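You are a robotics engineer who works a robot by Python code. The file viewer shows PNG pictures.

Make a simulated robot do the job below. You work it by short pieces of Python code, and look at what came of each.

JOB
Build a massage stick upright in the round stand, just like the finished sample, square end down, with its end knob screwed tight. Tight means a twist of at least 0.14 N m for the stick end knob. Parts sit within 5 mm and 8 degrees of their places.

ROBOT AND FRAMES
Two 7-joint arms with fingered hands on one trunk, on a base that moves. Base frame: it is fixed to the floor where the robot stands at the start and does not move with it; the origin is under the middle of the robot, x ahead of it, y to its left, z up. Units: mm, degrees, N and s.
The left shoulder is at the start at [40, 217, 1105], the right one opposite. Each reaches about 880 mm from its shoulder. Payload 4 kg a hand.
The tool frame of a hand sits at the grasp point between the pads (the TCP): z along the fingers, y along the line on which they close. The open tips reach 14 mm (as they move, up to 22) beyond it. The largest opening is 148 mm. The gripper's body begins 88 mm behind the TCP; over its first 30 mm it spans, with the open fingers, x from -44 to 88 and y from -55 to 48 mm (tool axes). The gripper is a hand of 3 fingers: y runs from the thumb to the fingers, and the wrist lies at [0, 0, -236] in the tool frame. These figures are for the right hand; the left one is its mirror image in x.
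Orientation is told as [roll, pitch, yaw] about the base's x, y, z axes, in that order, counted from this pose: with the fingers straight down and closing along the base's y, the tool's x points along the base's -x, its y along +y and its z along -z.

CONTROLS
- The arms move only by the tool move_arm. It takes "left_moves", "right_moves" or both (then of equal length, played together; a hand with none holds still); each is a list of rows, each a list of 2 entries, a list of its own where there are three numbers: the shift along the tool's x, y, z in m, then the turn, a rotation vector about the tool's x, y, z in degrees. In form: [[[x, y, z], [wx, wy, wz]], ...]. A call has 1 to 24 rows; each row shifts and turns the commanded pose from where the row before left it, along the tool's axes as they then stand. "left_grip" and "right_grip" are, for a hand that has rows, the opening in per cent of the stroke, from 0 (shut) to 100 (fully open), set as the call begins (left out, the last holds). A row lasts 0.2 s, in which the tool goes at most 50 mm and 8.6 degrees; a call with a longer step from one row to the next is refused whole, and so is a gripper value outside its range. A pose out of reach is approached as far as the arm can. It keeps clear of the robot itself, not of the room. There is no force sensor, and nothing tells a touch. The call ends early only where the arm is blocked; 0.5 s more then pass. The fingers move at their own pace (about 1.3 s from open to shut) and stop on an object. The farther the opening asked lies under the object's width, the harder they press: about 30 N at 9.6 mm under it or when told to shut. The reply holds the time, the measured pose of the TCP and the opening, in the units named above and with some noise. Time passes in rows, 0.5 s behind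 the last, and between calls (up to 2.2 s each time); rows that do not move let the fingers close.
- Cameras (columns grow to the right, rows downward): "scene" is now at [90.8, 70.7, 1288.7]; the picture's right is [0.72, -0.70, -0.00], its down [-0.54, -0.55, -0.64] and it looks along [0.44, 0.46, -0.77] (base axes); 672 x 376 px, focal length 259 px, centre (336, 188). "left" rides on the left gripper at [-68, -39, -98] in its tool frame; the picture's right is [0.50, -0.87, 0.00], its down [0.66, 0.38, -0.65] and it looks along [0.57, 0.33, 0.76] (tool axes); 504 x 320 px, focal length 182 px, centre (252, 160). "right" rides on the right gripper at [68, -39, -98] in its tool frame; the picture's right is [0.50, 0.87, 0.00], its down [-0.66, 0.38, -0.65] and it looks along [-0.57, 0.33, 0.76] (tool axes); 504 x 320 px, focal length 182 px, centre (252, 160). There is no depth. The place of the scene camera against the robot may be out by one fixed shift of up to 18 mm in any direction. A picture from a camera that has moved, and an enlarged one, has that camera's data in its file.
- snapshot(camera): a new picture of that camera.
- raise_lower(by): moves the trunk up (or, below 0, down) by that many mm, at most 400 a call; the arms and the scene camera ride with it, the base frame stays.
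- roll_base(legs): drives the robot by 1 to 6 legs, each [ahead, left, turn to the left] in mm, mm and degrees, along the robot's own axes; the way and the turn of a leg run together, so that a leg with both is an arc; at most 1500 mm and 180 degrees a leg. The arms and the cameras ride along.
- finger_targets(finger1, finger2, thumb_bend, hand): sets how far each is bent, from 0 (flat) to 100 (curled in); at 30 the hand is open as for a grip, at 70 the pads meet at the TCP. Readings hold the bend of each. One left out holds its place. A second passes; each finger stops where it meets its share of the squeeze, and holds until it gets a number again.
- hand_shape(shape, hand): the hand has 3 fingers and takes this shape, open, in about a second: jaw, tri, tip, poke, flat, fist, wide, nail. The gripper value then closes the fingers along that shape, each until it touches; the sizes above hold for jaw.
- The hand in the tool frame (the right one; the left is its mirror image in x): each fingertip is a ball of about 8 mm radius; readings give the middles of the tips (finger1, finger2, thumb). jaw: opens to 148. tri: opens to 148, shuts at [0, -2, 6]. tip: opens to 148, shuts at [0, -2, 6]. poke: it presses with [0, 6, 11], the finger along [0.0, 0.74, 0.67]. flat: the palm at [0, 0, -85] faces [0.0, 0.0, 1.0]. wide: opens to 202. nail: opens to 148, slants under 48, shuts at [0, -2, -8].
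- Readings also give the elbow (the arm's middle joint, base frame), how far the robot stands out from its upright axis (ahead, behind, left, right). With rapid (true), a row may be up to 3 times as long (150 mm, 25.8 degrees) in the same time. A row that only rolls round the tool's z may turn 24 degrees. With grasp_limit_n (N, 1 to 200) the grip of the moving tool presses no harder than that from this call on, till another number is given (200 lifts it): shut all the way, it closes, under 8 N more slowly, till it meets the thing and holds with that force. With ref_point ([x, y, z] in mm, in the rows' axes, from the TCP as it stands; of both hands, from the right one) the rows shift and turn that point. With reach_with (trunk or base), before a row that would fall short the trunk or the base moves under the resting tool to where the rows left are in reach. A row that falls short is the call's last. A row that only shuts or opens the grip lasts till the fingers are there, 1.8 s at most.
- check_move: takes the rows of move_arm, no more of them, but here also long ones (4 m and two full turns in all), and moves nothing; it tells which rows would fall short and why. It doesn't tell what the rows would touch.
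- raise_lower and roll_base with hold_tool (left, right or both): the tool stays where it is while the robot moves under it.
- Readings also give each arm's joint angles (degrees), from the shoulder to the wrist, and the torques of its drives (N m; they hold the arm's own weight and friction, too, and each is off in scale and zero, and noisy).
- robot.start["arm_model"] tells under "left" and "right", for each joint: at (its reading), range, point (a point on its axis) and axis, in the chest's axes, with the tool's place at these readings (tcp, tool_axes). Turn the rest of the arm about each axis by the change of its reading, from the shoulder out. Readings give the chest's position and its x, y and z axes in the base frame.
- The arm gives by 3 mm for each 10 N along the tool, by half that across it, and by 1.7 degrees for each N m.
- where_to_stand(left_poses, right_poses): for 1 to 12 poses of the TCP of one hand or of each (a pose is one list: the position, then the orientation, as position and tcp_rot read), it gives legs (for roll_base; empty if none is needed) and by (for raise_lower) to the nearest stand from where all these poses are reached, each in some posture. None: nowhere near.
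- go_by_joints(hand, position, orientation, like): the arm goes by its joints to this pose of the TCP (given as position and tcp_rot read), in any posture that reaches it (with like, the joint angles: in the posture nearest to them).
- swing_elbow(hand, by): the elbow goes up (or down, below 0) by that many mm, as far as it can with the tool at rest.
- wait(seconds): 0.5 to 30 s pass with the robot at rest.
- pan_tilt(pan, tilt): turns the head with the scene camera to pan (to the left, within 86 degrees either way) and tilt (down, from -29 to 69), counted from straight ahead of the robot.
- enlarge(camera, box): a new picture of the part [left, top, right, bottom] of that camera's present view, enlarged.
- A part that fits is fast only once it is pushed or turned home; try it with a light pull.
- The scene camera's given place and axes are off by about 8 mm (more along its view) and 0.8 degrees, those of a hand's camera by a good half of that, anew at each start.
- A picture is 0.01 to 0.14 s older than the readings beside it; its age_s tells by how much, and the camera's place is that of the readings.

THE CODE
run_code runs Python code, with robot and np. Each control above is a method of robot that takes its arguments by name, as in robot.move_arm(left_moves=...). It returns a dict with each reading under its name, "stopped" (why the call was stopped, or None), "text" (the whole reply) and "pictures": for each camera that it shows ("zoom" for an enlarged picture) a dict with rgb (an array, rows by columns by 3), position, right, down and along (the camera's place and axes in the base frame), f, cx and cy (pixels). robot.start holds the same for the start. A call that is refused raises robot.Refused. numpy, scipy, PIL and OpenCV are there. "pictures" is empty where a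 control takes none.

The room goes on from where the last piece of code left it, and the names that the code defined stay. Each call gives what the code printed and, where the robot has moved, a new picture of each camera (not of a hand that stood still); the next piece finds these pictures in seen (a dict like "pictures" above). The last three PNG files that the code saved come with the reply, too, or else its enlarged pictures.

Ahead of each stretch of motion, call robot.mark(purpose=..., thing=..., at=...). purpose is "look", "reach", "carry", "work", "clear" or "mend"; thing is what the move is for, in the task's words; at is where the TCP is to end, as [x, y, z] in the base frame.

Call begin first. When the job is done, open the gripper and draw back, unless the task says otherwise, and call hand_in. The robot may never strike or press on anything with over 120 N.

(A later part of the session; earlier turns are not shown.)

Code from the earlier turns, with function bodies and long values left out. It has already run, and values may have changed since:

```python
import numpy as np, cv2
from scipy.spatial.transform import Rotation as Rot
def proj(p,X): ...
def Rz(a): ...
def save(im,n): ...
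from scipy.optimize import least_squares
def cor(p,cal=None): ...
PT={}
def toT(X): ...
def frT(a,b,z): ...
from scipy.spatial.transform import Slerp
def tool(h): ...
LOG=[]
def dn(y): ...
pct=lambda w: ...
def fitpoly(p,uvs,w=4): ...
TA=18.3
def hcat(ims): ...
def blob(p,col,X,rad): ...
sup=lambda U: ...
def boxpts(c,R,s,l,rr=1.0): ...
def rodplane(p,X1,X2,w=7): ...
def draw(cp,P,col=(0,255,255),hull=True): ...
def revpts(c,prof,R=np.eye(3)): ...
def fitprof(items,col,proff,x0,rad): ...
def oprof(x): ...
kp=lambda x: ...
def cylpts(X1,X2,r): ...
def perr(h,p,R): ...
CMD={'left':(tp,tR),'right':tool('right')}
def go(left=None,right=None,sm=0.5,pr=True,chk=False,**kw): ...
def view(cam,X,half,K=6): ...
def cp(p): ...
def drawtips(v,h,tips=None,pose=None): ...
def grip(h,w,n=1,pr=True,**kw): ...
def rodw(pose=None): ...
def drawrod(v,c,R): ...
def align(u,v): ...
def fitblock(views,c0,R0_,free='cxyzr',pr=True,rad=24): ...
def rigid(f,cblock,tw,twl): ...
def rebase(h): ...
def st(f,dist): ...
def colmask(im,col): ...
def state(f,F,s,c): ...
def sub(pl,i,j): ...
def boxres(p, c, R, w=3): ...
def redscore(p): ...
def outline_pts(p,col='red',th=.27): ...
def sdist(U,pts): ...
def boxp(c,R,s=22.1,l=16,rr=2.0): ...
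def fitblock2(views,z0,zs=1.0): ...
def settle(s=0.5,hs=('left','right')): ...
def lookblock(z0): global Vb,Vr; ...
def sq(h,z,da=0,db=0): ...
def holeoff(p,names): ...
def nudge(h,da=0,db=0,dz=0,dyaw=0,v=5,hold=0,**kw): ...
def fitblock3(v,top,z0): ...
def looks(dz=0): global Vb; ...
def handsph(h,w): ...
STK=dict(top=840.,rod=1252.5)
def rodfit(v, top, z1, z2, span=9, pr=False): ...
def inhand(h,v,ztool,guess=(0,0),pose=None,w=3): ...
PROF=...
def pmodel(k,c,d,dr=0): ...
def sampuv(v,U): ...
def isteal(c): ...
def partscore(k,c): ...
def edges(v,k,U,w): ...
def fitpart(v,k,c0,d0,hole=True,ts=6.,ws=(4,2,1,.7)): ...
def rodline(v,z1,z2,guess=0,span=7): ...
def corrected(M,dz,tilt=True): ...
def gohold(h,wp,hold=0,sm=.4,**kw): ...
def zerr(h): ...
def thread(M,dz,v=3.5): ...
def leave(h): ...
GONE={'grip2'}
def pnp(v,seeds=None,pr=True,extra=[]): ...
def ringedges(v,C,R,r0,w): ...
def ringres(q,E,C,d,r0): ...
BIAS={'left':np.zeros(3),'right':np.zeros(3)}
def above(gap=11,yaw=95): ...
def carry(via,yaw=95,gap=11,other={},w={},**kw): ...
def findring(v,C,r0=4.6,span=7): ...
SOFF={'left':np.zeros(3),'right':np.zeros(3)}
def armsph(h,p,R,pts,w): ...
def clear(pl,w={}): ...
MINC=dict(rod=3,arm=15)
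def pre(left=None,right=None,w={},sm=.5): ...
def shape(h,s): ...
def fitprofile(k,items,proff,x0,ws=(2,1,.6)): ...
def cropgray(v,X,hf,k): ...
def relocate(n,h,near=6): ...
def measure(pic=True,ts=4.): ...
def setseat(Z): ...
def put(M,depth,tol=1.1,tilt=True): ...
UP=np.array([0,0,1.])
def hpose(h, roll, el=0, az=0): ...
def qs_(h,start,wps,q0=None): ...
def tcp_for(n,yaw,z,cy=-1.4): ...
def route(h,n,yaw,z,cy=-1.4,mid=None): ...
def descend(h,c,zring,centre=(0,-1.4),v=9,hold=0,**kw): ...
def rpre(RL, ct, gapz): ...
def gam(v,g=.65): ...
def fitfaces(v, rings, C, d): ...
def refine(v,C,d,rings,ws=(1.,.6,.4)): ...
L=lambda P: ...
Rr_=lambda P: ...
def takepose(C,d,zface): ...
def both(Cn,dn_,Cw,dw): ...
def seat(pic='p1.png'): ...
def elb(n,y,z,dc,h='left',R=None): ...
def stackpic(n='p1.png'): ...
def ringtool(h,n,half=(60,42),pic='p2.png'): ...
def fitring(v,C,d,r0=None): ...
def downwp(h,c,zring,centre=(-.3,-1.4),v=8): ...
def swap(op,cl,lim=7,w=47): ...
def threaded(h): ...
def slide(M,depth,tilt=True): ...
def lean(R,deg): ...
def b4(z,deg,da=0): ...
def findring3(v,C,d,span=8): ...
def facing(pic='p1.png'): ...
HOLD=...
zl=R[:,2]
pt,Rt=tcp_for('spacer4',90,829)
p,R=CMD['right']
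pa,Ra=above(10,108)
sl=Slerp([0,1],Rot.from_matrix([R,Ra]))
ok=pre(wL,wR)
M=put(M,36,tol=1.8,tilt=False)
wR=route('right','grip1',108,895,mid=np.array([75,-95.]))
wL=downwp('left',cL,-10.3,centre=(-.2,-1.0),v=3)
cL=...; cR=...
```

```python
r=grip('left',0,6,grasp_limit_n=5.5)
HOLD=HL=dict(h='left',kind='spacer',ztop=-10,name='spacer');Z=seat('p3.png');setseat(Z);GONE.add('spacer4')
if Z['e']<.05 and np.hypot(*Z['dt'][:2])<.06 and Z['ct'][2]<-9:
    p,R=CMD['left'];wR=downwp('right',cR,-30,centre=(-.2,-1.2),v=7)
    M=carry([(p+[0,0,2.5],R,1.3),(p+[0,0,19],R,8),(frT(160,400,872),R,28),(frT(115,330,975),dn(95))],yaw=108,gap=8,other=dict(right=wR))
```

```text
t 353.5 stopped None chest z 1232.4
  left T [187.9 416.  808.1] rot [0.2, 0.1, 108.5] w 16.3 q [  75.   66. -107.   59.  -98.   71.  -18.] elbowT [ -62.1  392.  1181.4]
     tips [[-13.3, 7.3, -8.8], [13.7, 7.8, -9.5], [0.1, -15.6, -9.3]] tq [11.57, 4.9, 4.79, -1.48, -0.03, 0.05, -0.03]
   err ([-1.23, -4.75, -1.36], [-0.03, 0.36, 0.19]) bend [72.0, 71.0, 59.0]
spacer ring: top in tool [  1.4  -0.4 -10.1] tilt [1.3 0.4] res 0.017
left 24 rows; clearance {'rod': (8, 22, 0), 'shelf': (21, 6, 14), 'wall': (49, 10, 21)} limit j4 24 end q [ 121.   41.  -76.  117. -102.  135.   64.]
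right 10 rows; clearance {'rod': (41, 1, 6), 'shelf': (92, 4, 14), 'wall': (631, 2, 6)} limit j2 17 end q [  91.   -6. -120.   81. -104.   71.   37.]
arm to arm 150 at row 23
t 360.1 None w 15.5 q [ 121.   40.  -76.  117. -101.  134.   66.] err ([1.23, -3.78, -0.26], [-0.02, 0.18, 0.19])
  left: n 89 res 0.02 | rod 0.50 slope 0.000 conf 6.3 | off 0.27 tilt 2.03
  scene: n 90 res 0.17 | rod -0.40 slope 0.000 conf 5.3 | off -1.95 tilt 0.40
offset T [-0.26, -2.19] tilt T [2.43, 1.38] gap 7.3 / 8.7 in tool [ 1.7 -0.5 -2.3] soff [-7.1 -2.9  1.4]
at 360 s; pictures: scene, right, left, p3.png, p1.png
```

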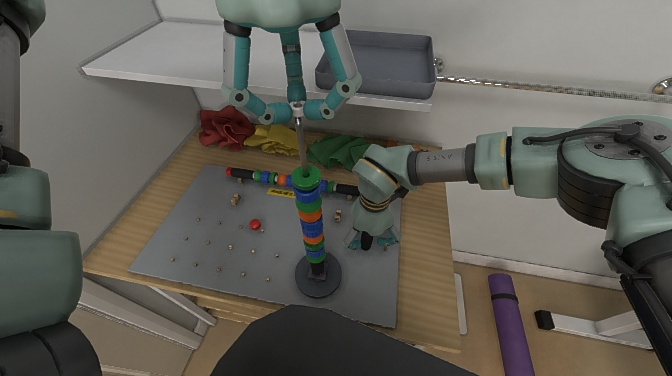

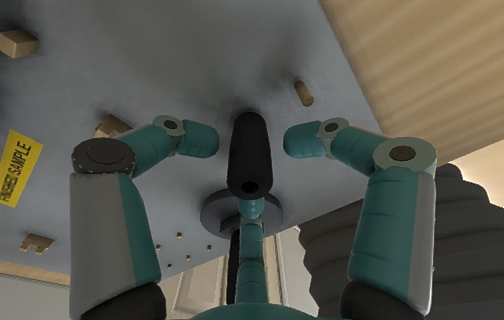

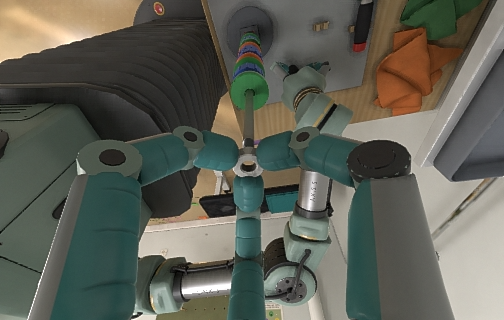

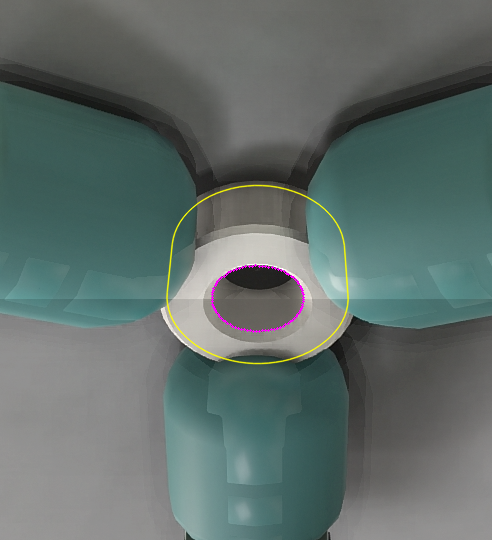

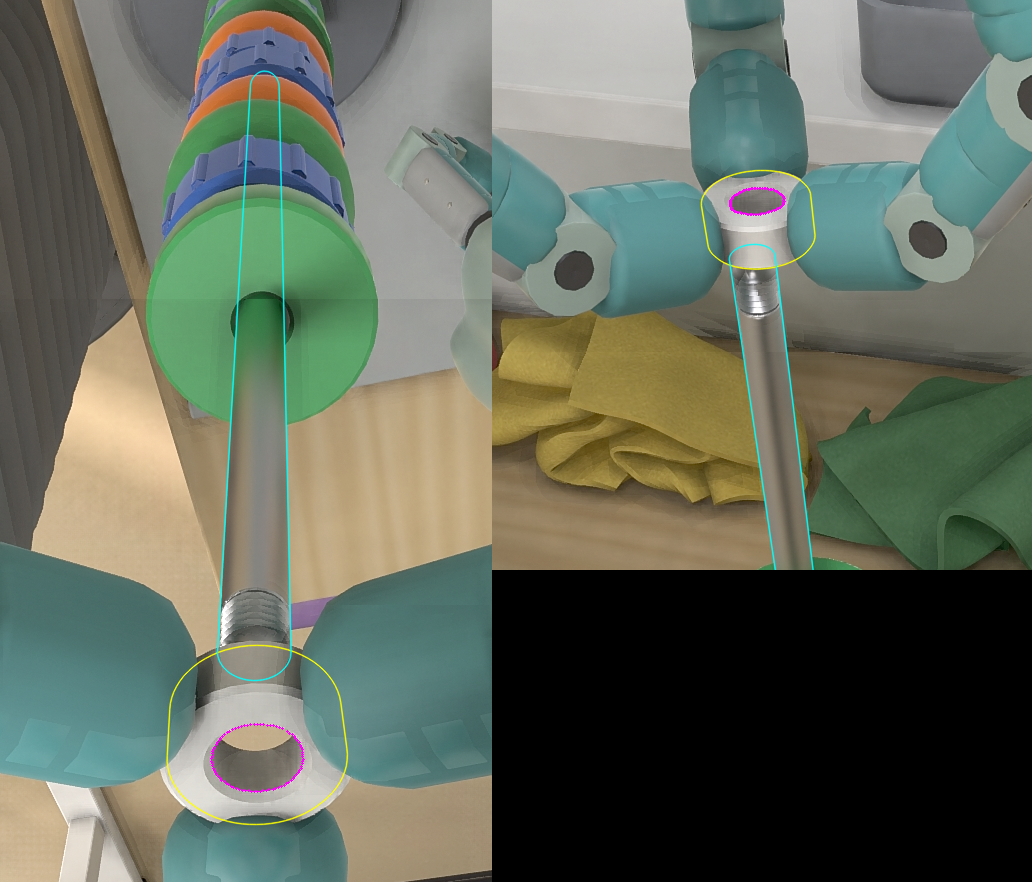

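```python
BIAS['left']=BIAS['left']-M['off']*.6
M=put(M,22,tol=1.5,tilt=True)
cR=ringtool('right','grip1',pic=None)
```

```text
t 361.2 None w 15.5 err ([-0.39, -3.66, -0.18], [-0.01, 0.11, 0.1]) tq [12.23, -2.72, 4.46, -2.57, -0.14, 0.07, 0.03]
  left: n 87 res 0.02 | rod -0.20 slope 0.000 conf 5.9 | off -0.95 tilt 0.33
  scene: n 90 res 0.08 | rod -0.30 slope 0.000 conf 5.4 | off 0.80 tilt -0.23
offset T [-0.88, 0.52] tilt T [0.31, -0.13] gap 5.6 / 8.0 in tool [ 1.6 -0.5 -2.3] soff [-6.7 -2.6  2.3]
t 362.9 None w 15.5 err ([0.21, -2.16, 0.55], [-0.01, 0.11, 0.1]) tq [11.68, -2.53, 5.2, -2.65, 0.0, -0.09, 0.04]
load dz 0.7 [[-12.8, 6.9, -8.7], [13.6, 6.9, -9.3], [0.1, -15.6, -9.3]]
grip1 ring in tool [ -0.7  -1.3 -29.9] T [ 96.  -98.4 882.6] res 0.023 tilt [-0.4  0.1]
at 363 s; pictures: scene, left, p1.png, p2.png
```

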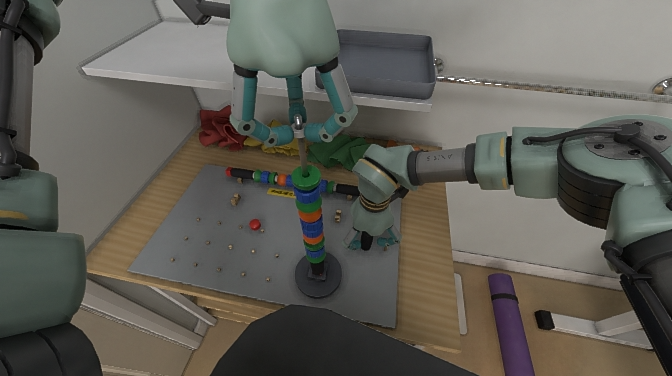

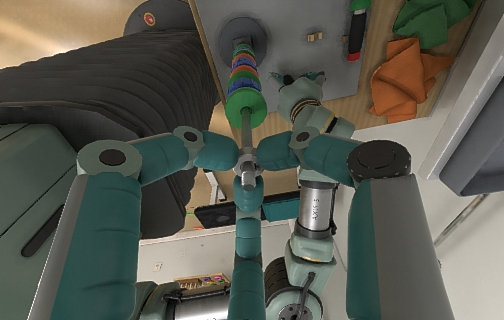

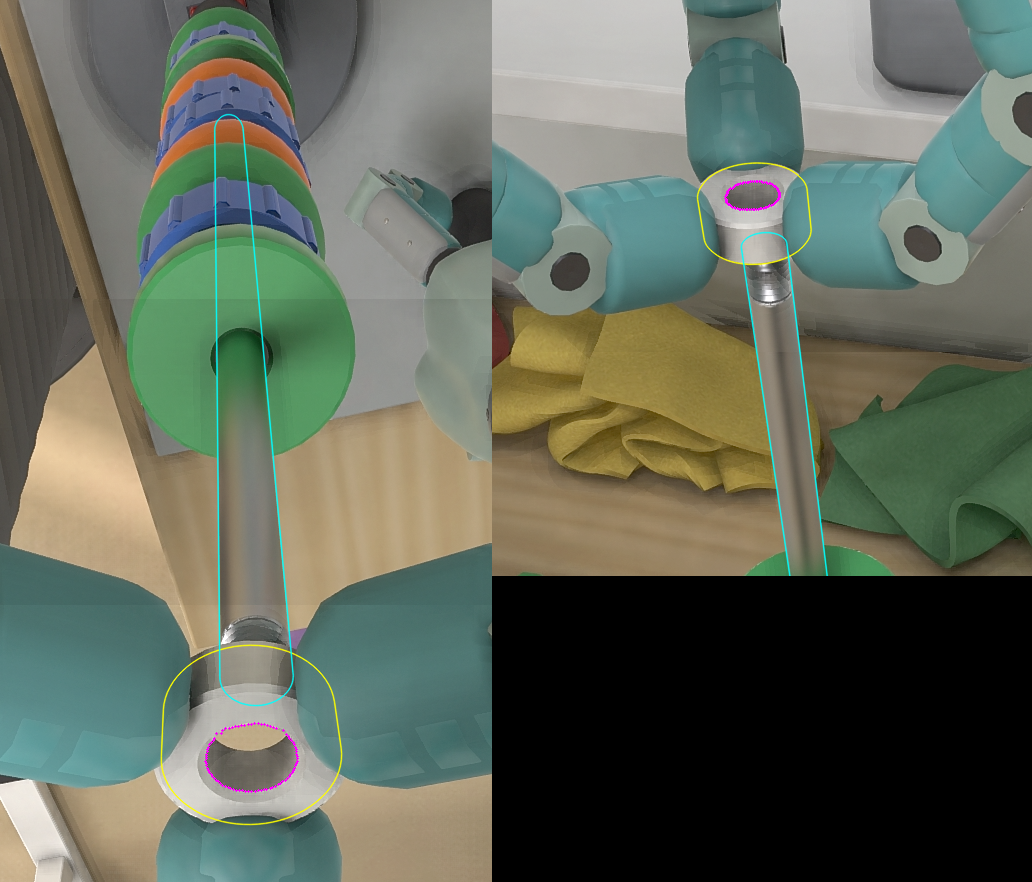

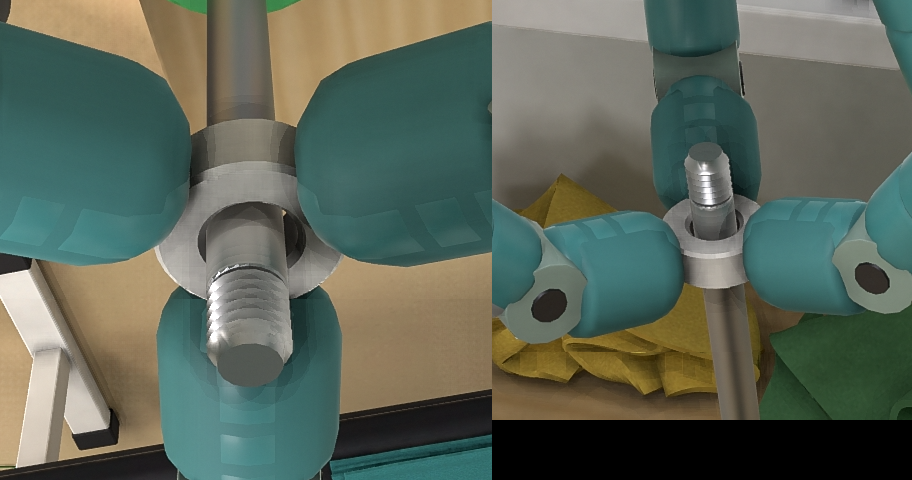

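```python
for r in LOG:
    for h in('left','right'):
        if r.get(h+'_shape') in('tri','jaw','tip') and r[h+'_grip_width']<38 and r['t']<175: print(r['t'],h,r[h+'_shape'],r[h+'_grip_width'],r[h+'_fingertips'],r[h+'_bend'])
v=view('scene',frT(96.4,197.2,820),(22,18));w=gam(v,.75);f=fitpart(v,'knob',frT(96.4,197.2,810.8),UP,hole=False,ts=.3);print(toT(f['c']),f['res'],f['dr']);draw(w,pmodel('knob',f['c'],f['d'],f['dr'])[0])
v2=view('scene',frT(258,-70,832),(22,18))
save(cv2.resize(hcat([w,gam(v2,.75)]),None,fx=3,fy=3,interpolation=cv2.INTER_CUBIC),'p1.png')
print(list(robot.snapshot(camera='left')))
R_=[[0,0,0],[0,0,20]]
for rows in([[[0,0,0],[0,0,24]]],[[[0.0005,0.0003,0.0001],[0,0,24]]],[[[0.0005,0.0003,0.0001],[0.1,0,24]]]):
    try: print(robot.check_move(left_moves=rows)['text'][:300])
    except Exception as e: print('refused',e)
```

```text
23.3 left jaw 3.8 [[-7.4, 5.3, 6.9], [7.7, 4.7, 6.8], [-0.6, -15.3, 5.3]] [69.0, 69.0, 67.0]
25.2 left jaw 0.0 [[-4.2, 3.8, 6.1], [4.8, 2.1, 6.0], [0.3, -5.3, 5.5]] [71.0, 71.0, 72.0]
27.1 left jaw 35.5 [[-21.8, 13.3, 5.8], [22.0, 13.6, 6.4], [-0.2, -26.0, 6.0]] [60.0, 60.0, 61.0]
28.8 left jaw 6.0 [[-7.5, 6.3, 7.4], [8.9, 5.6, 6.9], [-0.4, -14.9, 5.2]] [69.0, 69.0, 66.0]
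30.6 left jaw 4.5 [[-3.4, 1.2, 4.7], [5.0, 1.8, 4.4], [0.3, -7.5, 2.5]] [72.0, 72.0, 68.0]
33.8 left jaw 4.5 [[-3.4, 1.2, 4.7], [5.0, 1.8, 4.4], [0.3, -7.5, 2.5]] [72.0, 72.0, 68.0]
35.7 left jaw 4.5 [[-3.4, 1.2, 4.7], [5.0, 1.8, 4.4], [0.3, -7.5, 2.5]] [72.0, 72.0, 68.0]
38.0 left jaw 4.6 [[-3.4, 1.2, 4.7], [5.0, 1.8, 4.4], [0.3, -7.5, 2.5]] [72.0, 72.0, 68.0]
38.0 right jaw 6.6 [[13.2, 6.7, 5.7], [-6.8, 3.7, 5.5], [-0.3, -11.3, 6.3]] [66.0, 70.0, 68.0]
43.4 left jaw 4.2 [[-5.3, 0.5, 5.1], [6.1, 1.3, 5.3], [-0.3, -7.9, 4.2]] [71.0, 71.0, 68.0]
43.4 right jaw 0.1 [[7.8, 4.0, 6.2], [-2.8, 3.0, 5.0], [0.3, -4.3, 6.4]] [70.0, 72.0, 70.0]
44.3 left jaw 4.2 [[-5.3, 0.5, 5.1], [6.1, 1.3, 5.3], [-0.3, -7.9, 4.2]] [71.0, 71.0, 68.0]
47.0 left jaw 4.2 [[-5.3, 0.5, 5.1], [6.1, 1.3, 5.3], [-0.3, -7.9, 4.2]] [71.0, 71.0, 68.0]
47.0 right tri 29.1 [[18.2, 9.7, 5.3], [-17.7, 10.7, 5.5], [-0.8, -22.4, 5.9]] [64.0, 64.0, 62.0]
48.8 left jaw 4.2 [[-5.3, 0.5, 5.1], [6.1, 1.3, 5.3], [-0.3, -7.9, 4.2]] [71.0, 71.0, 68.0]
48.8 right tri 29.0 [[20.2, 11.2, 5.6], [-20.1, 10.7, 6.1], [-0.4, -22.4, 5.9]] [62.0, 62.0, 62.0]
50.5 left jaw 4.2 [[-5.3, 0.5, 5.1], [6.1, 1.3, 5.3], [-0.3, -7.9, 4.2]] [71.0, 71.0, 68.0]
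50.5 right tri 3.4 [[6.4, 4.8, 5.4], [-5.8, 4.5, 5.0], [0.0, -9.1, 6.1]] [70.0, 71.0, 69.0]
51.9 left jaw 4.2 [[-4.5, 1.1, 4.6], [6.4, 0.1, 4.3], [0.3, -7.0, 2.3]] [72.0, 72.0, 68.0]
51.9 right tri 2.5 [[6.4, 4.8, 5.4], [-5.8, 4.5, 5.0], [0.0, -9.1, 6.1]] [70.0, 71.0, 69.0]
55.5 left jaw 2.8 [[-4.2, 1.7, 5.3], [4.7, 0.3, 4.8], [0.3, -7.0, 2.3]] [72.0, 72.0, 68.0]
55.5 right tri 1.2 [[-5.6, 6.7, 1.1], [-3.6, -3.2, 0.5], [0.1, -7.1, 3.2]] [75.0, 74.0, 69.0]
58.0 left jaw 2.8 [[-4.2, 1.7, 5.3], [4.7, 0.3, 4.8], [0.3, -7.0, 2.3]] [72.0, 72.0, 68.0]
58.0 right tri 30.3 [[20.1, 11.6, 6.2], [-20.1, 11.8, 5.7], [-0.3, -22.4, 6.3]] [62.0, 62.0, 62.0]
59.6 left jaw 2.8 [[-4.2, 1.7, 5.3], [4.7, 0.3, 4.8], [0.3, -7.0, 2.3]] [72.0, 72.0, 68.0]
59.6 right tri 30.3 [[20.1, 11.6, 6.2], [-20.1, 11.8, 5.7], [-0.3, -22.4, 6.3]] [62.0, 62.0, 62.0]
61.5 left jaw 2.8 [[-4.2, 1.7, 5.3], [4.7, 0.3, 4.8], [0.3, -7.0, 2.3]] [72.0, 72.0, 68.0]
61.5 right tri 2.5 [[9.9, 6.2, 5.5], [-8.0, 4.2, 5.0], [0.3, -7.5, 6.3]] [68.0, 70.0, 70.0]
64.2 left jaw 1.9 [[-3.3, 1.2, 4.7], [4.7, 0.3, 4.8], [-0.6, -7.2, 4.4]] [72.0, 71.0, 68.0]
64.2 right tri 2.8 [[9.8, 4.8, 5.3], [-8.0, 4.2, 5.0], [0.3, -7.5, 6.3]] [68.0, 70.0, 70.0]
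67.4 left jaw 2.6 [[-1.8, 1.6, 4.6], [4.7, 0.3, 4.8], [-0.4, -5.8, 2.2]] [72.0, 72.0, 69.0]
67.4 right tri 3.0 [[8.8, 4.9, 6.9], [-7.7, 4.1, 4.6], [0.3, -7.5, 6.3]] [69.0, 70.0, 70.0]
68.4 left jaw 2.6 [[-1.8, 1.6, 4.6], [4.7, 0.3, 4.8], [-0.4, -5.8, 2.2]] [72.0, 72.0, 69.0]
68.4 right tri 3.0 [[8.8, 4.9, 6.9], [-7.7, 4.1, 4.6], [0.3, -7.5, 6.3]] [69.0, 70.0, 70.0]
71.1 left jaw 2.6 [[-1.8, 1.6, 4.6], [4.7, 0.3, 4.8], [-0.4, -5.8, 2.2]] [72.0, 72.0, 69.0]
71.1 right tri 2.4 [[8.8, 4.9, 6.9], [-8.0, 4.6, 4.5], [0.3, -7.5, 6.3]] [69.0, 70.0, 70.0]
73.2 left jaw 2.6 [[-1.8, 1.6, 4.6], [4.7, 0.3, 4.8], [-0.4, -5.8, 2.2]] [72.0, 72.0, 69.0]
73.2 right tri 3.0 [[8.8, 4.9, 6.9], [-6.9, 4.7, 5.1], [0.3, -7.5, 6.3]] [69.0, 70.0, 70.0]
75.8 left jaw 2.6 [[-1.8, 1.6, 4.6], [4.7, 0.3, 4.8], [-0.4, -5.8, 2.2]] [72.0, 72.0, 69.0]
75.8 right tri 3.2 [[10.5, 4.9, 6.6], [-6.9, 4.7, 5.1], [0.0, -7.1, 5.6]] [68.0, 70.0, 69.0]
77.3 left jaw 2.6 [[-1.8, 1.6, 4.6], [4.7, 0.3, 4.8], [-0.4, -5.8, 2.2]] [72.0, 72.0, 69.0]
77.3 right tri 3.1 [[9.7, 6.0, 6.2], [-6.9, 4.7, 5.1], [0.0, -7.1, 5.6]] [68.0, 70.0, 70.0]
78.5 left jaw 2.6 [[-1.8, 1.6, 4.6], [4.7, 0.3, 4.8], [-0.4, -5.8, 2.2]] [72.0, 72.0, 69.0]
78.5 right tri 2.9 [[9.7, 6.0, 6.2], [-7.5, 4.0, 5.2], [0.0, -7.1, 5.6]] [68.0, 70.0, 70.0]
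79.8 left jaw 2.6 [[-1.8, 1.6, 4.6], [4.7, 0.3, 4.8], [-0.4, -5.8, 2.2]] [72.0, 72.0, 69.0]
79.8 right tri 3.5 [[9.7, 6.0, 6.2], [-7.5, 4.0, 5.2], [0.0, -7.1, 5.6]] [69.0, 70.0, 69.0]
81.0 left jaw 2.6 [[-1.8, 1.6, 4.6], [4.7, 0.3, 4.8], [-0.4, -5.8, 2.2]] [72.0, 72.0, 69.0]
81.0 right tri 2.8 [[9.7, 6.0, 6.2], [-8.3, 3.8, 5.8], [0.2, -6.7, 6.9]] [69.0, 70.0, 70.0]
83.9 left jaw 2.6 [[-1.8, 1.6, 4.6], [4.7, 0.3, 4.8], [-0.4, -5.8, 2.2]] [72.0, 72.0, 69.0]
83.9 right tri 2.2 [[9.6, 5.6, 6.0], [-8.3, 3.8, 5.8], [1.0, -8.0, 5.4]] [69.0, 70.0, 70.0]
86.1 left jaw 2.6 [[-1.8, 1.6, 4.6], [4.7, 0.3, 4.8], [-0.4, -5.8, 2.2]] [72.0, 72.0, 69.0]
86.1 right tri 3.2 [[9.2, 4.8, 4.6], [-7.3, 3.3, 5.1], [0.1, -8.5, 4.5]] [69.0, 70.0, 70.0]
87.8 left jaw 2.6 [[-1.8, 1.6, 4.6], [4.7, 0.3, 4.8], [-0.4, -5.8, 2.2]] [72.0, 72.0, 69.0]
87.8 right tri 3.7 [[9.2, 4.8, 4.6], [-8.3, 3.6, 5.3], [0.1, -8.5, 4.5]] [69.0, 70.0, 69.0]
89.2 left jaw 2.6 [[-1.8, 1.6, 4.6], [4.7, 0.3, 4.8], [-0.4, -5.8, 2.2]] [72.0, 72.0, 69.0]
89.2 right tri 4.2 [[9.2, 4.8, 4.6], [-8.3, 3.6, 5.3], [0.1, -8.5, 4.5]] [69.0, 70.0, 69.0]
90.8 left jaw 2.6 [[-1.8, 1.6, 4.6], [4.7, 0.3, 4.8], [-0.4, -5.8, 2.2]] [72.0, 72.0, 69.0]
91.5 left jaw 2.6 [[-1.8, 1.6, 4.6], [4.7, 0.3, 4.8], [-0.4, -5.8, 2.2]] [72.0, 72.0, 69.0]
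98.3 right tri 26.7 [[16.2, 9.4, 5.7], [-17.1, 10.3, 4.6], [-0.2, -20.2, 5.4]] [65.0, 64.0, 63.0]
102.6 right tri 27.0 [[15.5, 8.0, 4.0], [-17.1, 10.3, 4.6], [-0.2, -20.2, 5.4]] [65.0, 64.0, 63.0]
103.1 right tri 27.1 [[15.5, 8.0, 4.0], [-17.1, 10.3, 4.6], [-0.2, -20.2, 5.4]] [65.0, 64.0, 63.0]
104.1 right tri 27.1 [[15.5, 8.0, 4.0], [-17.1, 10.3, 4.6], [-0.2, -20.2, 5.4]] [65.0, 64.0, 63.0]
105.8 right tri 27.1 [[15.5, 8.0, 4.0], [-17.1, 10.3, 4.6], [-0.2, -20.2, 5.4]] [65.0, 64.0, 63.0]
107.7 right tri 28.0 [[15.5, 8.0, 4.0], [-17.2, 8.8, 5.1], [-0.2, -20.2, 5.4]] [65.0, 64.0, 62.0]
137.0 right tri 34.6 [[21.9, 12.7, 4.9], [-22.1, 13.0, 4.8], [-0.4, -23.0, 5.1]] [61.0, 61.0, 61.0]
139.0 right tri 8.6 [[11.9, 7.2, 6.3], [-9.7, 6.4, 6.7], [-0.1, -11.7, 5.8]] [67.0, 68.0, 68.0]
165.0 left tri 29.7 [[-20.0, 11.8, 4.6], [21.1, 11.7, 4.4], [-0.3, -20.8, 6.5]] [62.0, 61.0, 63.0]
169.0 left tri 28.8 [[-18.4, 12.8, 6.1], [22.8, 11.7, 5.2], [-0.3, -20.8, 6.5]] [62.0, 61.0, 63.0]
171.2 left tri 29.2 [[-19.7, 11.8, 5.1], [20.8, 11.2, 6.4], [-0.3, -20.8, 6.5]] [62.0, 61.0, 63.0]
[ 95.7 196.5 814.6] 0.12092599040088203 0.25892774856460954
['stopped', 'text', 'taken', 'pictures']
every row is in reach
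left fingertips at the last pose, as now bent (base frame): [[336.0, 320.0, 1236.0], [342.0, 294.0, 1236.0], [360.0, 312.0, 1237.0]]
every row is in reach
left fingertips at the last pose, as now bent (base frame): [[336.0, 319.0, 1236.0], [342.0, 293.0, 1236.0], [360.0, 311.0, 1237.0]]
every row is in reach
left fingertips at the last pose, as now bent (base frame): [[336.0, 319.0, 1236.0], [342.0, 293.0, 1235.0], [360.0, 311.0, 1237.0]]
at 363 s; pictures: scene, p1.png
```

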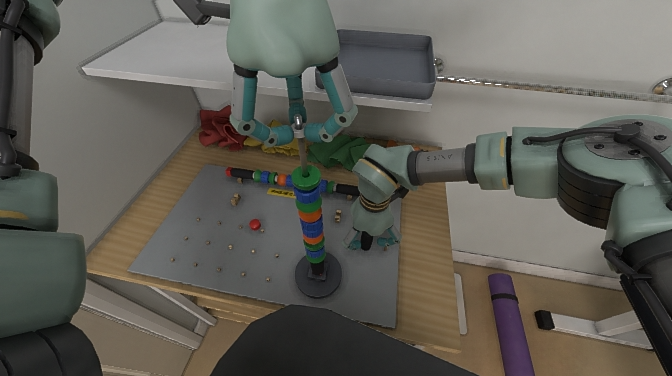

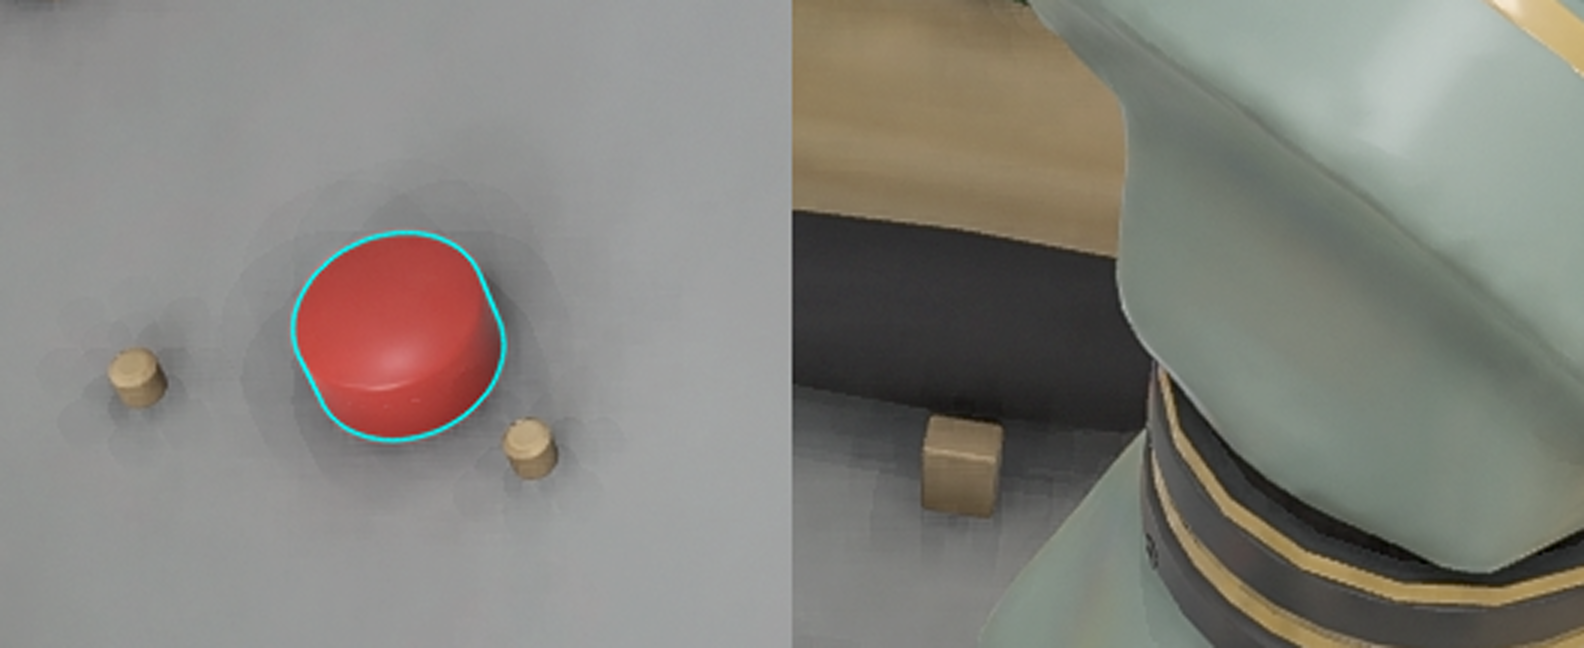

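```python
PT['knob']=frT(97.2,199.2,828)
wL=route('left','knob',145,850,cy=1.,mid=np.array([55,125.]))
if pre(wL,None,w={'left':100}):
    robot.mark(purpose='clear',thing='spacer',at=wL[0][0].tolist())
    shape('left','tri');STK['top']=1169
    stackpic('p1.png')
    robot.mark(purpose='reach',thing='end knob (left hand), grip (right hand)',at=(wL[-1][0]-[0,0,26]).tolist())
    r=go(left=wL,right=[(*CMD['right'],5)],left_grip=pct(42),right_grip=0,grasp_limit_n=9)
    HOLD=HR=dict(h='right',kind='grip',ztop=-30.,name='black grip');Z=seat('p2.png');setseat(Z)
    v=view('left',PT['knob']-[0,0,9],(41,35));f=fitpart(v,'knob',PT['knob']-[0,0,17.2],UP,hole=False,ts=.3);print(toT(f['c']),f['res'],f['dr']);w=gam(v,.8);draw(w,pmodel('knob',f['c'],f['d'],f['dr'])[0]);save(cv2.resize(w['rgb'],None,fx=2,fy=2,interpolation=cv2.INTER_CUBIC),'p3.png')
```

```text
left 18 rows; clearance {'rod': (11, 4, 0), 'shelf': (88, 14, 14), 'wall': (88, 12, 21)} limit j4 21 end q [  74.   69.  -99.  111. -128.   84.   87.]
arm to arm 109 at row 0
t 368.0 stopped None chest z 1235.9
  left T [ 97.6 196.6 848.7] rot [0.0, 0.0, 163.5] w 41.2 q [  72.   69.  -96.  112. -130.   85.   88.] elbowT [ -74.8  399.5 1185.1]
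     tips [[-25.4, 15.5, 6.1], [24.9, 14.3, 6.1], [-0.1, -28.7, 6.3]] tq [10.05, 3.5, 6.14, 0.96, -0.09, -0.08, 0.05]
  right T [  94.1 -100.5  852.8] rot [-0.1, 0.1, 126.3] w 24.5 q [  91.   -6. -120.   82. -104.   71.   38.] elbowT [  -3.4 -328.1 1225.2]
     tips [[16.3, 8.8, -9.2], [-17.9, 8.8, -8.3], [-0.1, -21.2, -7.2]] tq [22.88, -1.47, 6.0, -0.79, 0.1, 0.06, -0.01]
   left err ([-1.38, -3.1, 0.21], [-0.16, -0.01, 0.14])
   right err ([-0.08, 1.37, -1.28], [-0.09, -0.06, -0.11])
grip ring: top in tool [ -0.1  -2.6 -30.5] tilt [0.  0.1] res 0.022
[ 95.7 202.  818.5] 0.049355852537816505 -0.3320886667786161
at 368 s; pictures: scene, right, left, p1.png, p2.png, p3.png
```

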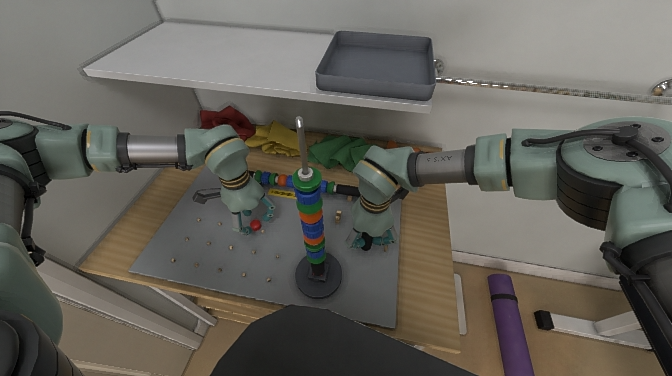

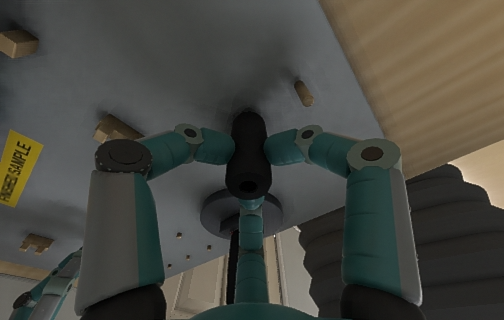

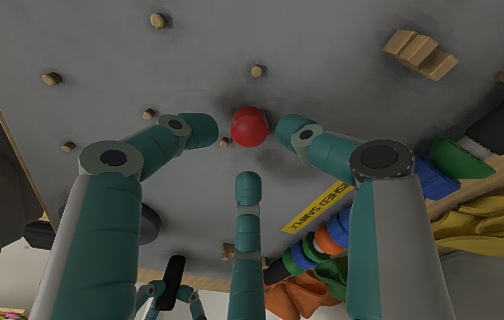

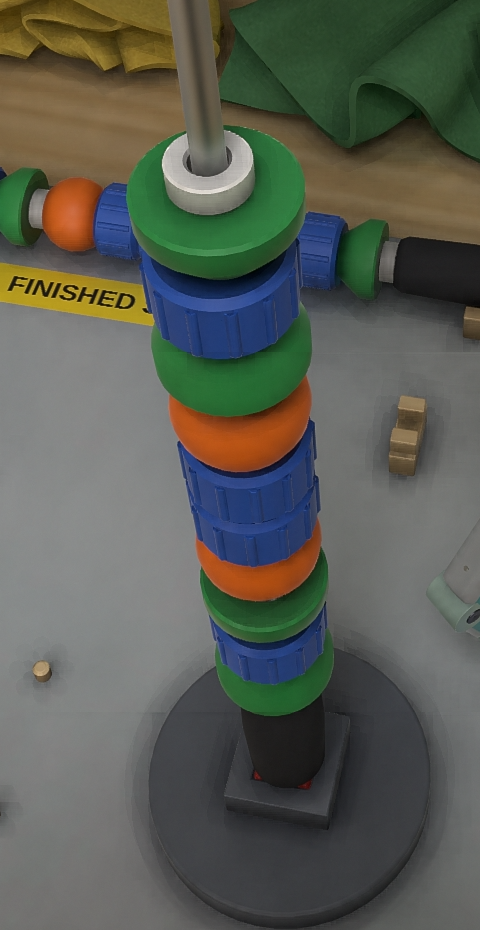

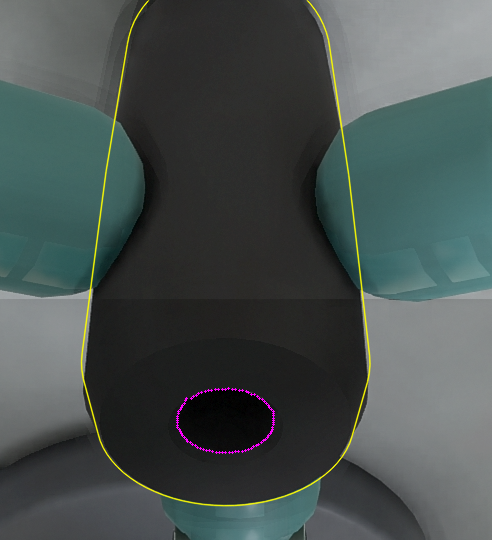

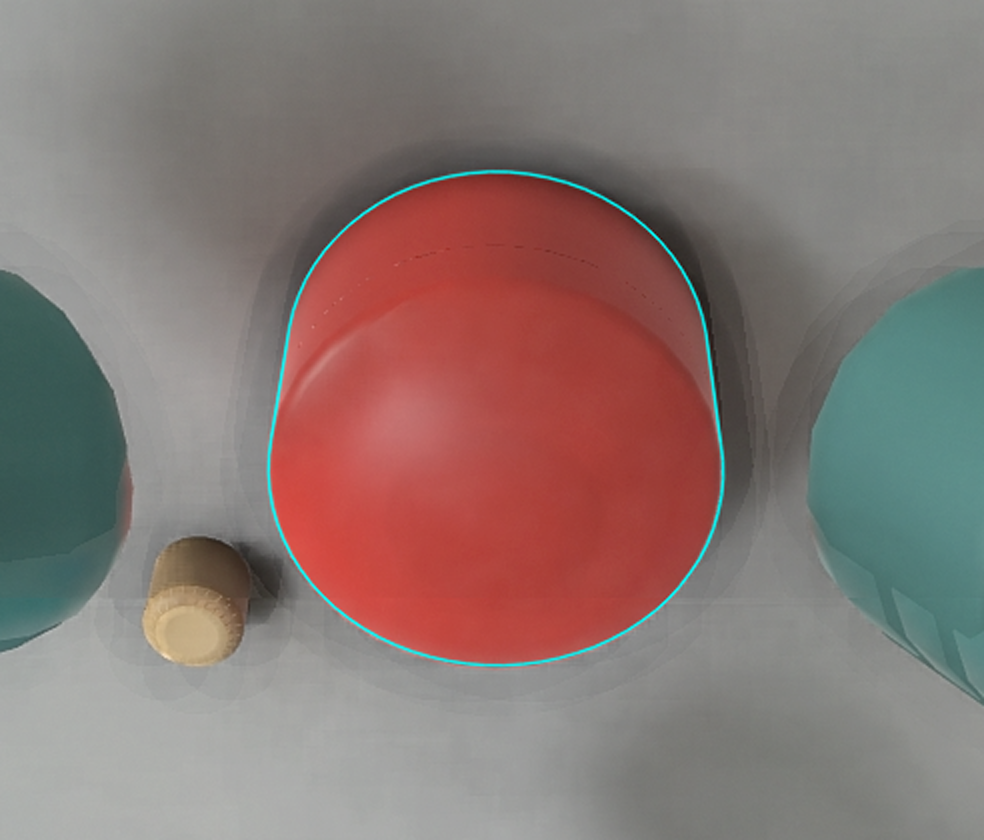

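```python
GONE.add('grip1');p,R=CMD['right']
M=carry([(p+[0,0,8],R,6),(p+[0,0,40],R,14),(p+[0,0,90],R,35),(frT(88,-100,1100),R)],yaw=108,gap=10)
```

```text
right 20 rows; clearance {'rod': (35, 10, 6), 'shelf': (55, 7, 15), 'wall': (532, 19, 6)} limit j2 10 end q [140. -13. -96.  68. -76. 114.  14.]
arm to arm 191 at row 0
t 372.3 None w 24.0 q [140. -13. -95.  69. -77. 114.  14.] err ([-0.54, 0.74, -0.54], [0.31, 0.47, -0.04])
  right: n 113 res 0.18 | rod -0.93 slope -0.001 conf 6.9 | off 1.35 tilt -0.82
  scene: n 120 res 0.13 | rod -0.30 slope 0.000 conf 4.9 | off 2.48 tilt -0.65
offset T [-3.44, 1.35] tilt T [1.39, -0.17] gap 8.7 / 4.8 in tool [-1.9 -1.5 41.6] soff [ 3.7 -1.4 -3.9]
at 372 s; pictures: scene, right, p1.png
```

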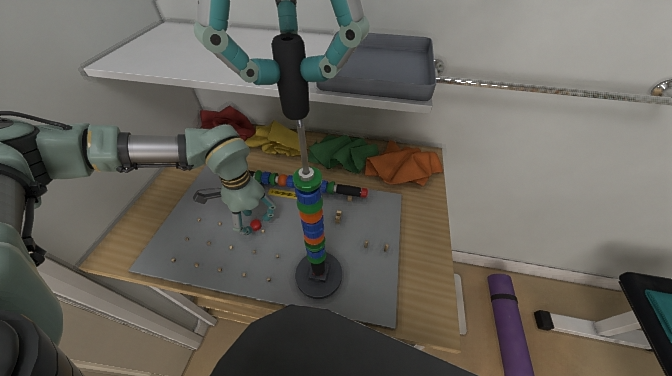

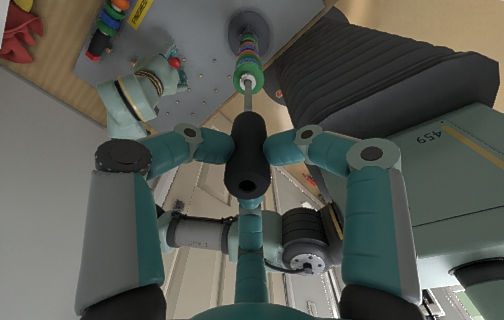

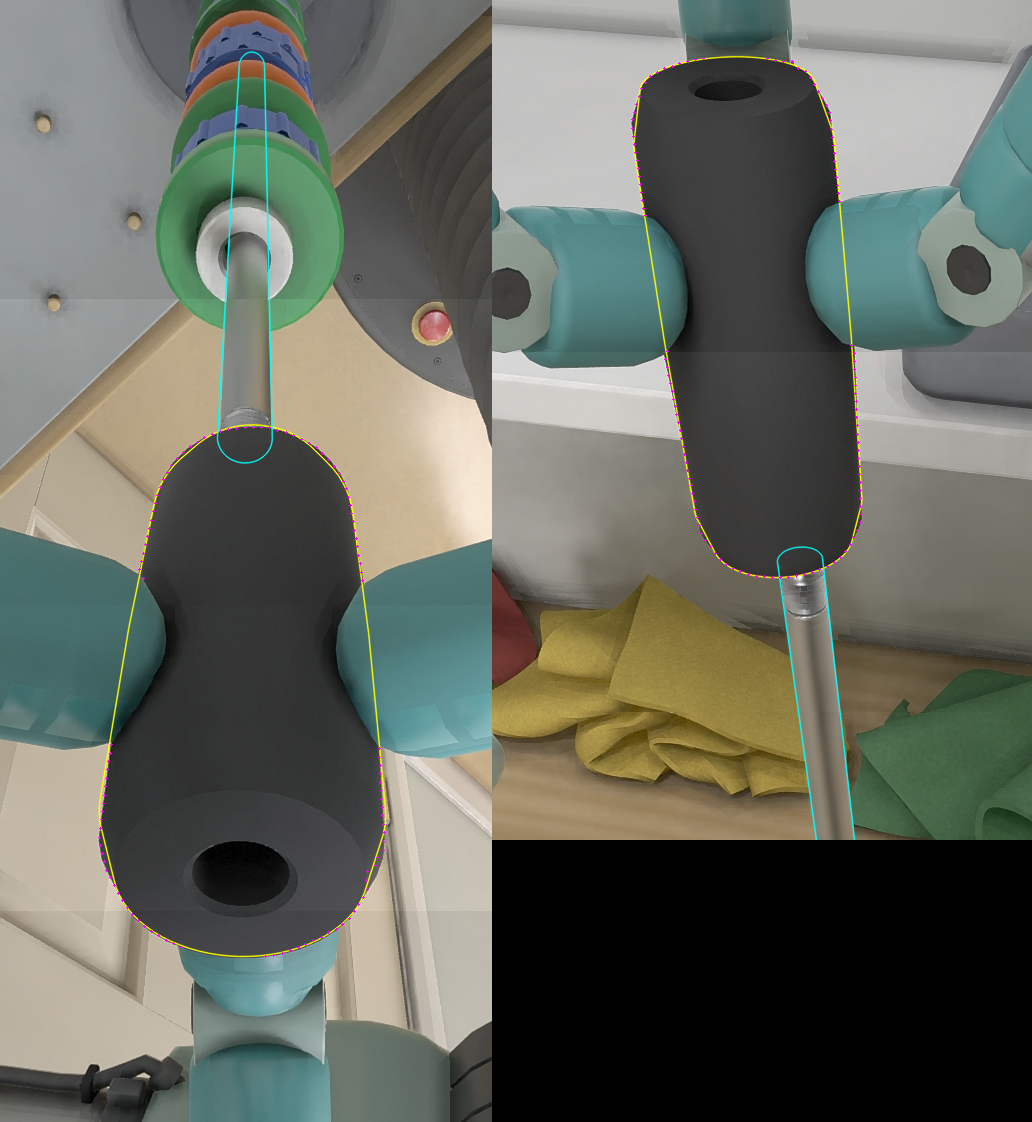

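```python
SOFF['right']=Rz(TA)@np.array([0.,-2,-2])
M=put(M,77,tol=1.5,tilt=True)
```

```text
t 373.5 None w 24.0 err ([-0.3, 0.86, -0.28], [0.06, 0.18, -0.09]) tq [14.89, 8.53, 4.45, -5.45, -0.05, -0.08, 0.05]
  right: n 112 res 0.18 | rod -1.20 slope 0.000 conf 7.3 | off 0.03 tilt -0.04
  scene: n 123 res 0.13 | rod -0.30 slope 0.000 conf 4.9 | off 0.29 tilt 0.24
offset T [-0.26, 0.21] tilt T [-0.16, 0.2] gap 5.6 / 1.6 in tool [-2.  -1.5 41.7] soff [ 2.5 -1.4 -4. ]
t 376.2 None w 24.4 err ([0.27, 0.74, 0.62], [0.14, 0.19, -0.02]) tq [16.23, 7.41, 4.97, -4.63, -0.03, -0.08, 0.07]
load dz 0.9 [[16.3, 8.8, -9.2], [-16.8, 8.7, -9.1], [-0.1, -21.2, -7.2]]
at 376 s; pictures: scene, right, p1.png, p2.png
```

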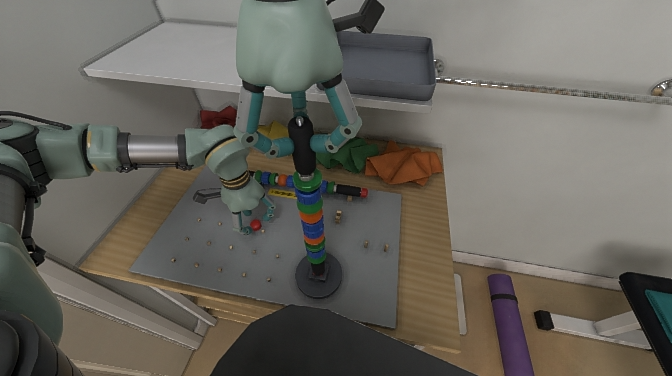

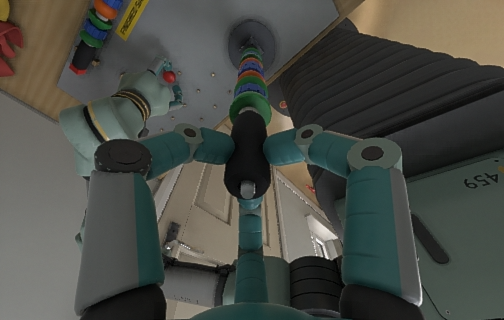

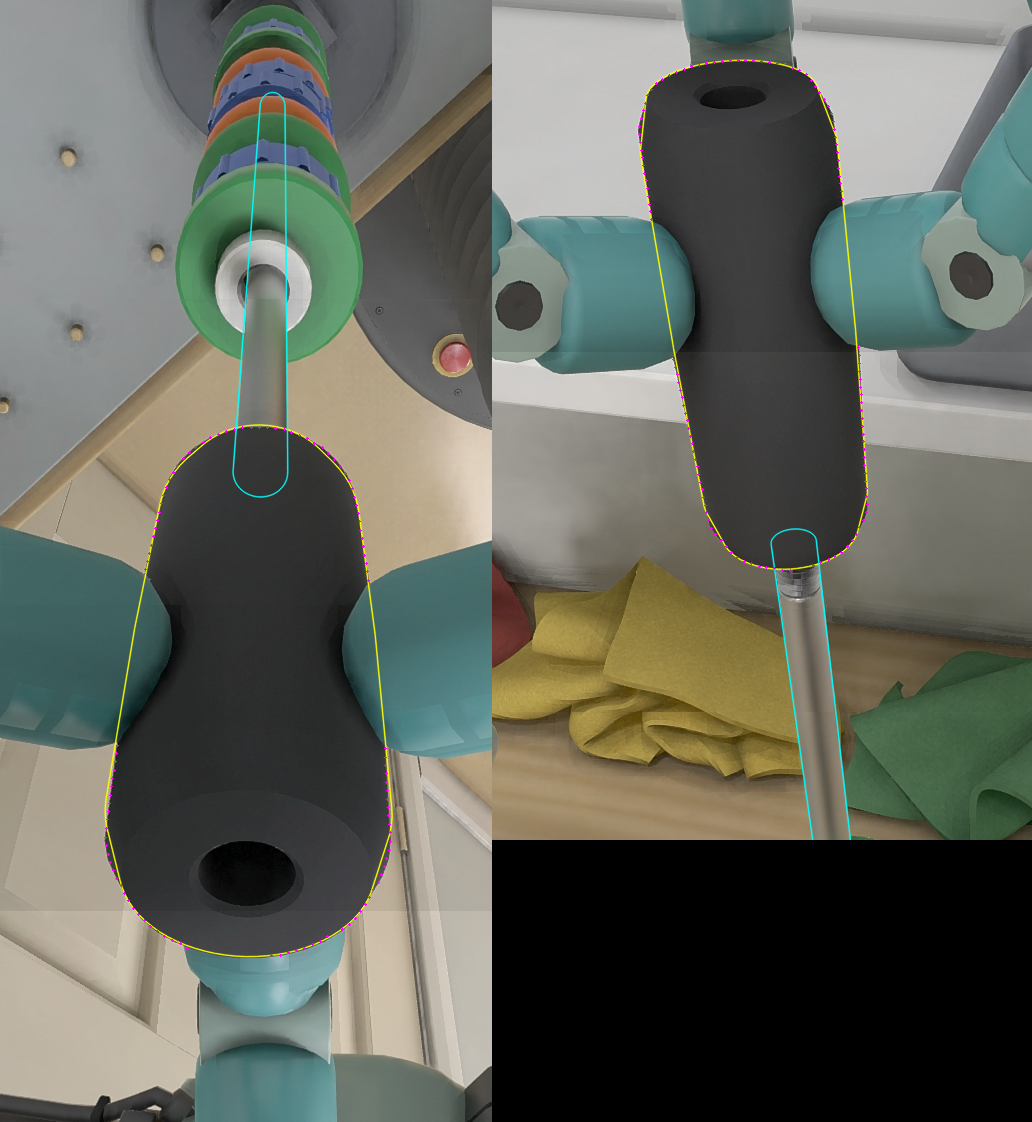

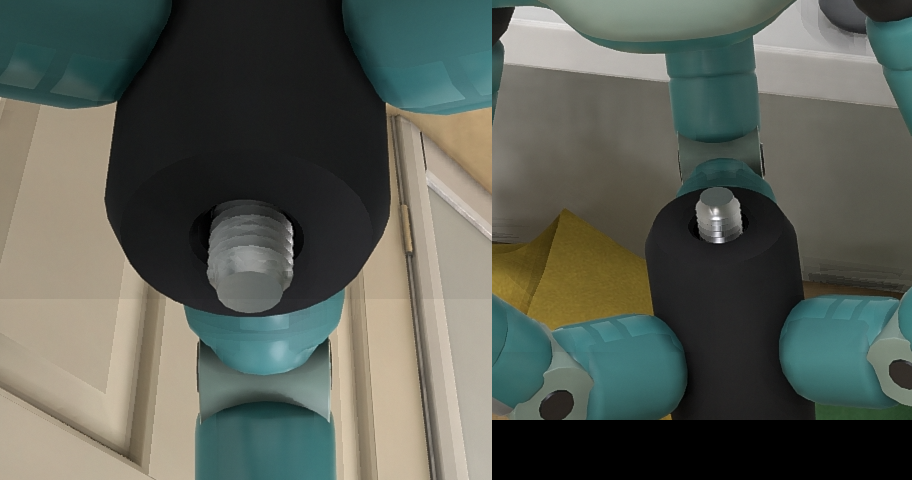

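```python
vk=view('left',PT['knob']-[0,0,9],(41,35));vs=view('scene',PT['knob']-[0,0,9],(22,18))
def kprof(r,h1,h2): return [(r-.4,0),(r,.4),(r,h1)]+[(r*np.cos(t)*.97,h1+.5+h2*np.sin(t)**2) for t in np.radians([0,25,45,65,85])]
x=np.array([*frT(97.2,199.2,0)[:2],13.9,13.5,3.5,0,0])
for it,w in enumerate((2.5,1.2,.7)):
    D=[]
    for v,o in((vk,0),(vs,1)):
        q=cor(v);c=np.r_[x[:2]+o*x[5:7],810.8];sc=q['f']/((c-q['position'])@q['along']);D.append((q,sc,o,*edges(v,'knob',proj(q,revpts(c,kprof(*x[2:5]),np.eye(3))),w*sc)))
    def f(x): return np.concatenate([((E*N).sum(1)-(N@proj(q,revpts(np.r_[x[:2]+o*x[5:7],810.8],kprof(*x[2:5]),np.eye(3))).T).max(1))/sc/.15 for q,sc,o,E,N in D]+[[(x[4]-3.5)/1.]])
    s=least_squares(f,x,loss='cauchy');x=s.x
print(toT(np.r_[x[:2],0]),np.round(x[2:],2).tolist(),np.median(np.abs(s.fun))*.15)
PROF['knob']=kprof(*x[2:5]);KN=np.r_[x[:2],810.8];print(PROF['knob'])
p,R=tool('left');print('knob bottom in left tool',R.T@(KN-p))
a=gam(vk,.8);draw(a,pmodel('knob',KN,UP)[0]);b=gam(vs,.8);draw(b,pmodel('knob',KN+[*x[5:7],0],UP)[0]);save(cv2.resize(hcat([a,b]),None,fx=2,fy=2,interpolation=cv2.INTER_CUBIC),'p3.png')
```

```text
[ 97.3 198.1   0. ] [13.97, 13.86, 3.5, -0.09, -0.24] 0.10547952434811114
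[(np.float64(13.573778932782718), 0), (np.float64(13.973778932782718), 0.4), (np.float64(13.973778932782718), np.float64(13.86212825069519)), (np.float64(13.554565564799237), np.float64(14.36212825069519)), (np.float64(12.284608321276373), np.float64(14.987249933743746)), (np.float64(9.584525226907207), np.float64(16.11212825069519)), (np.float64(5.728406937645795), np.float64(17.23700656764663)), (np.float64(1.1813582294219078), np.float64(17.835541818466552))]
knob bottom in left tool [-0.  -1.7 39.5]
at 376 s; pictures: p3.png
```

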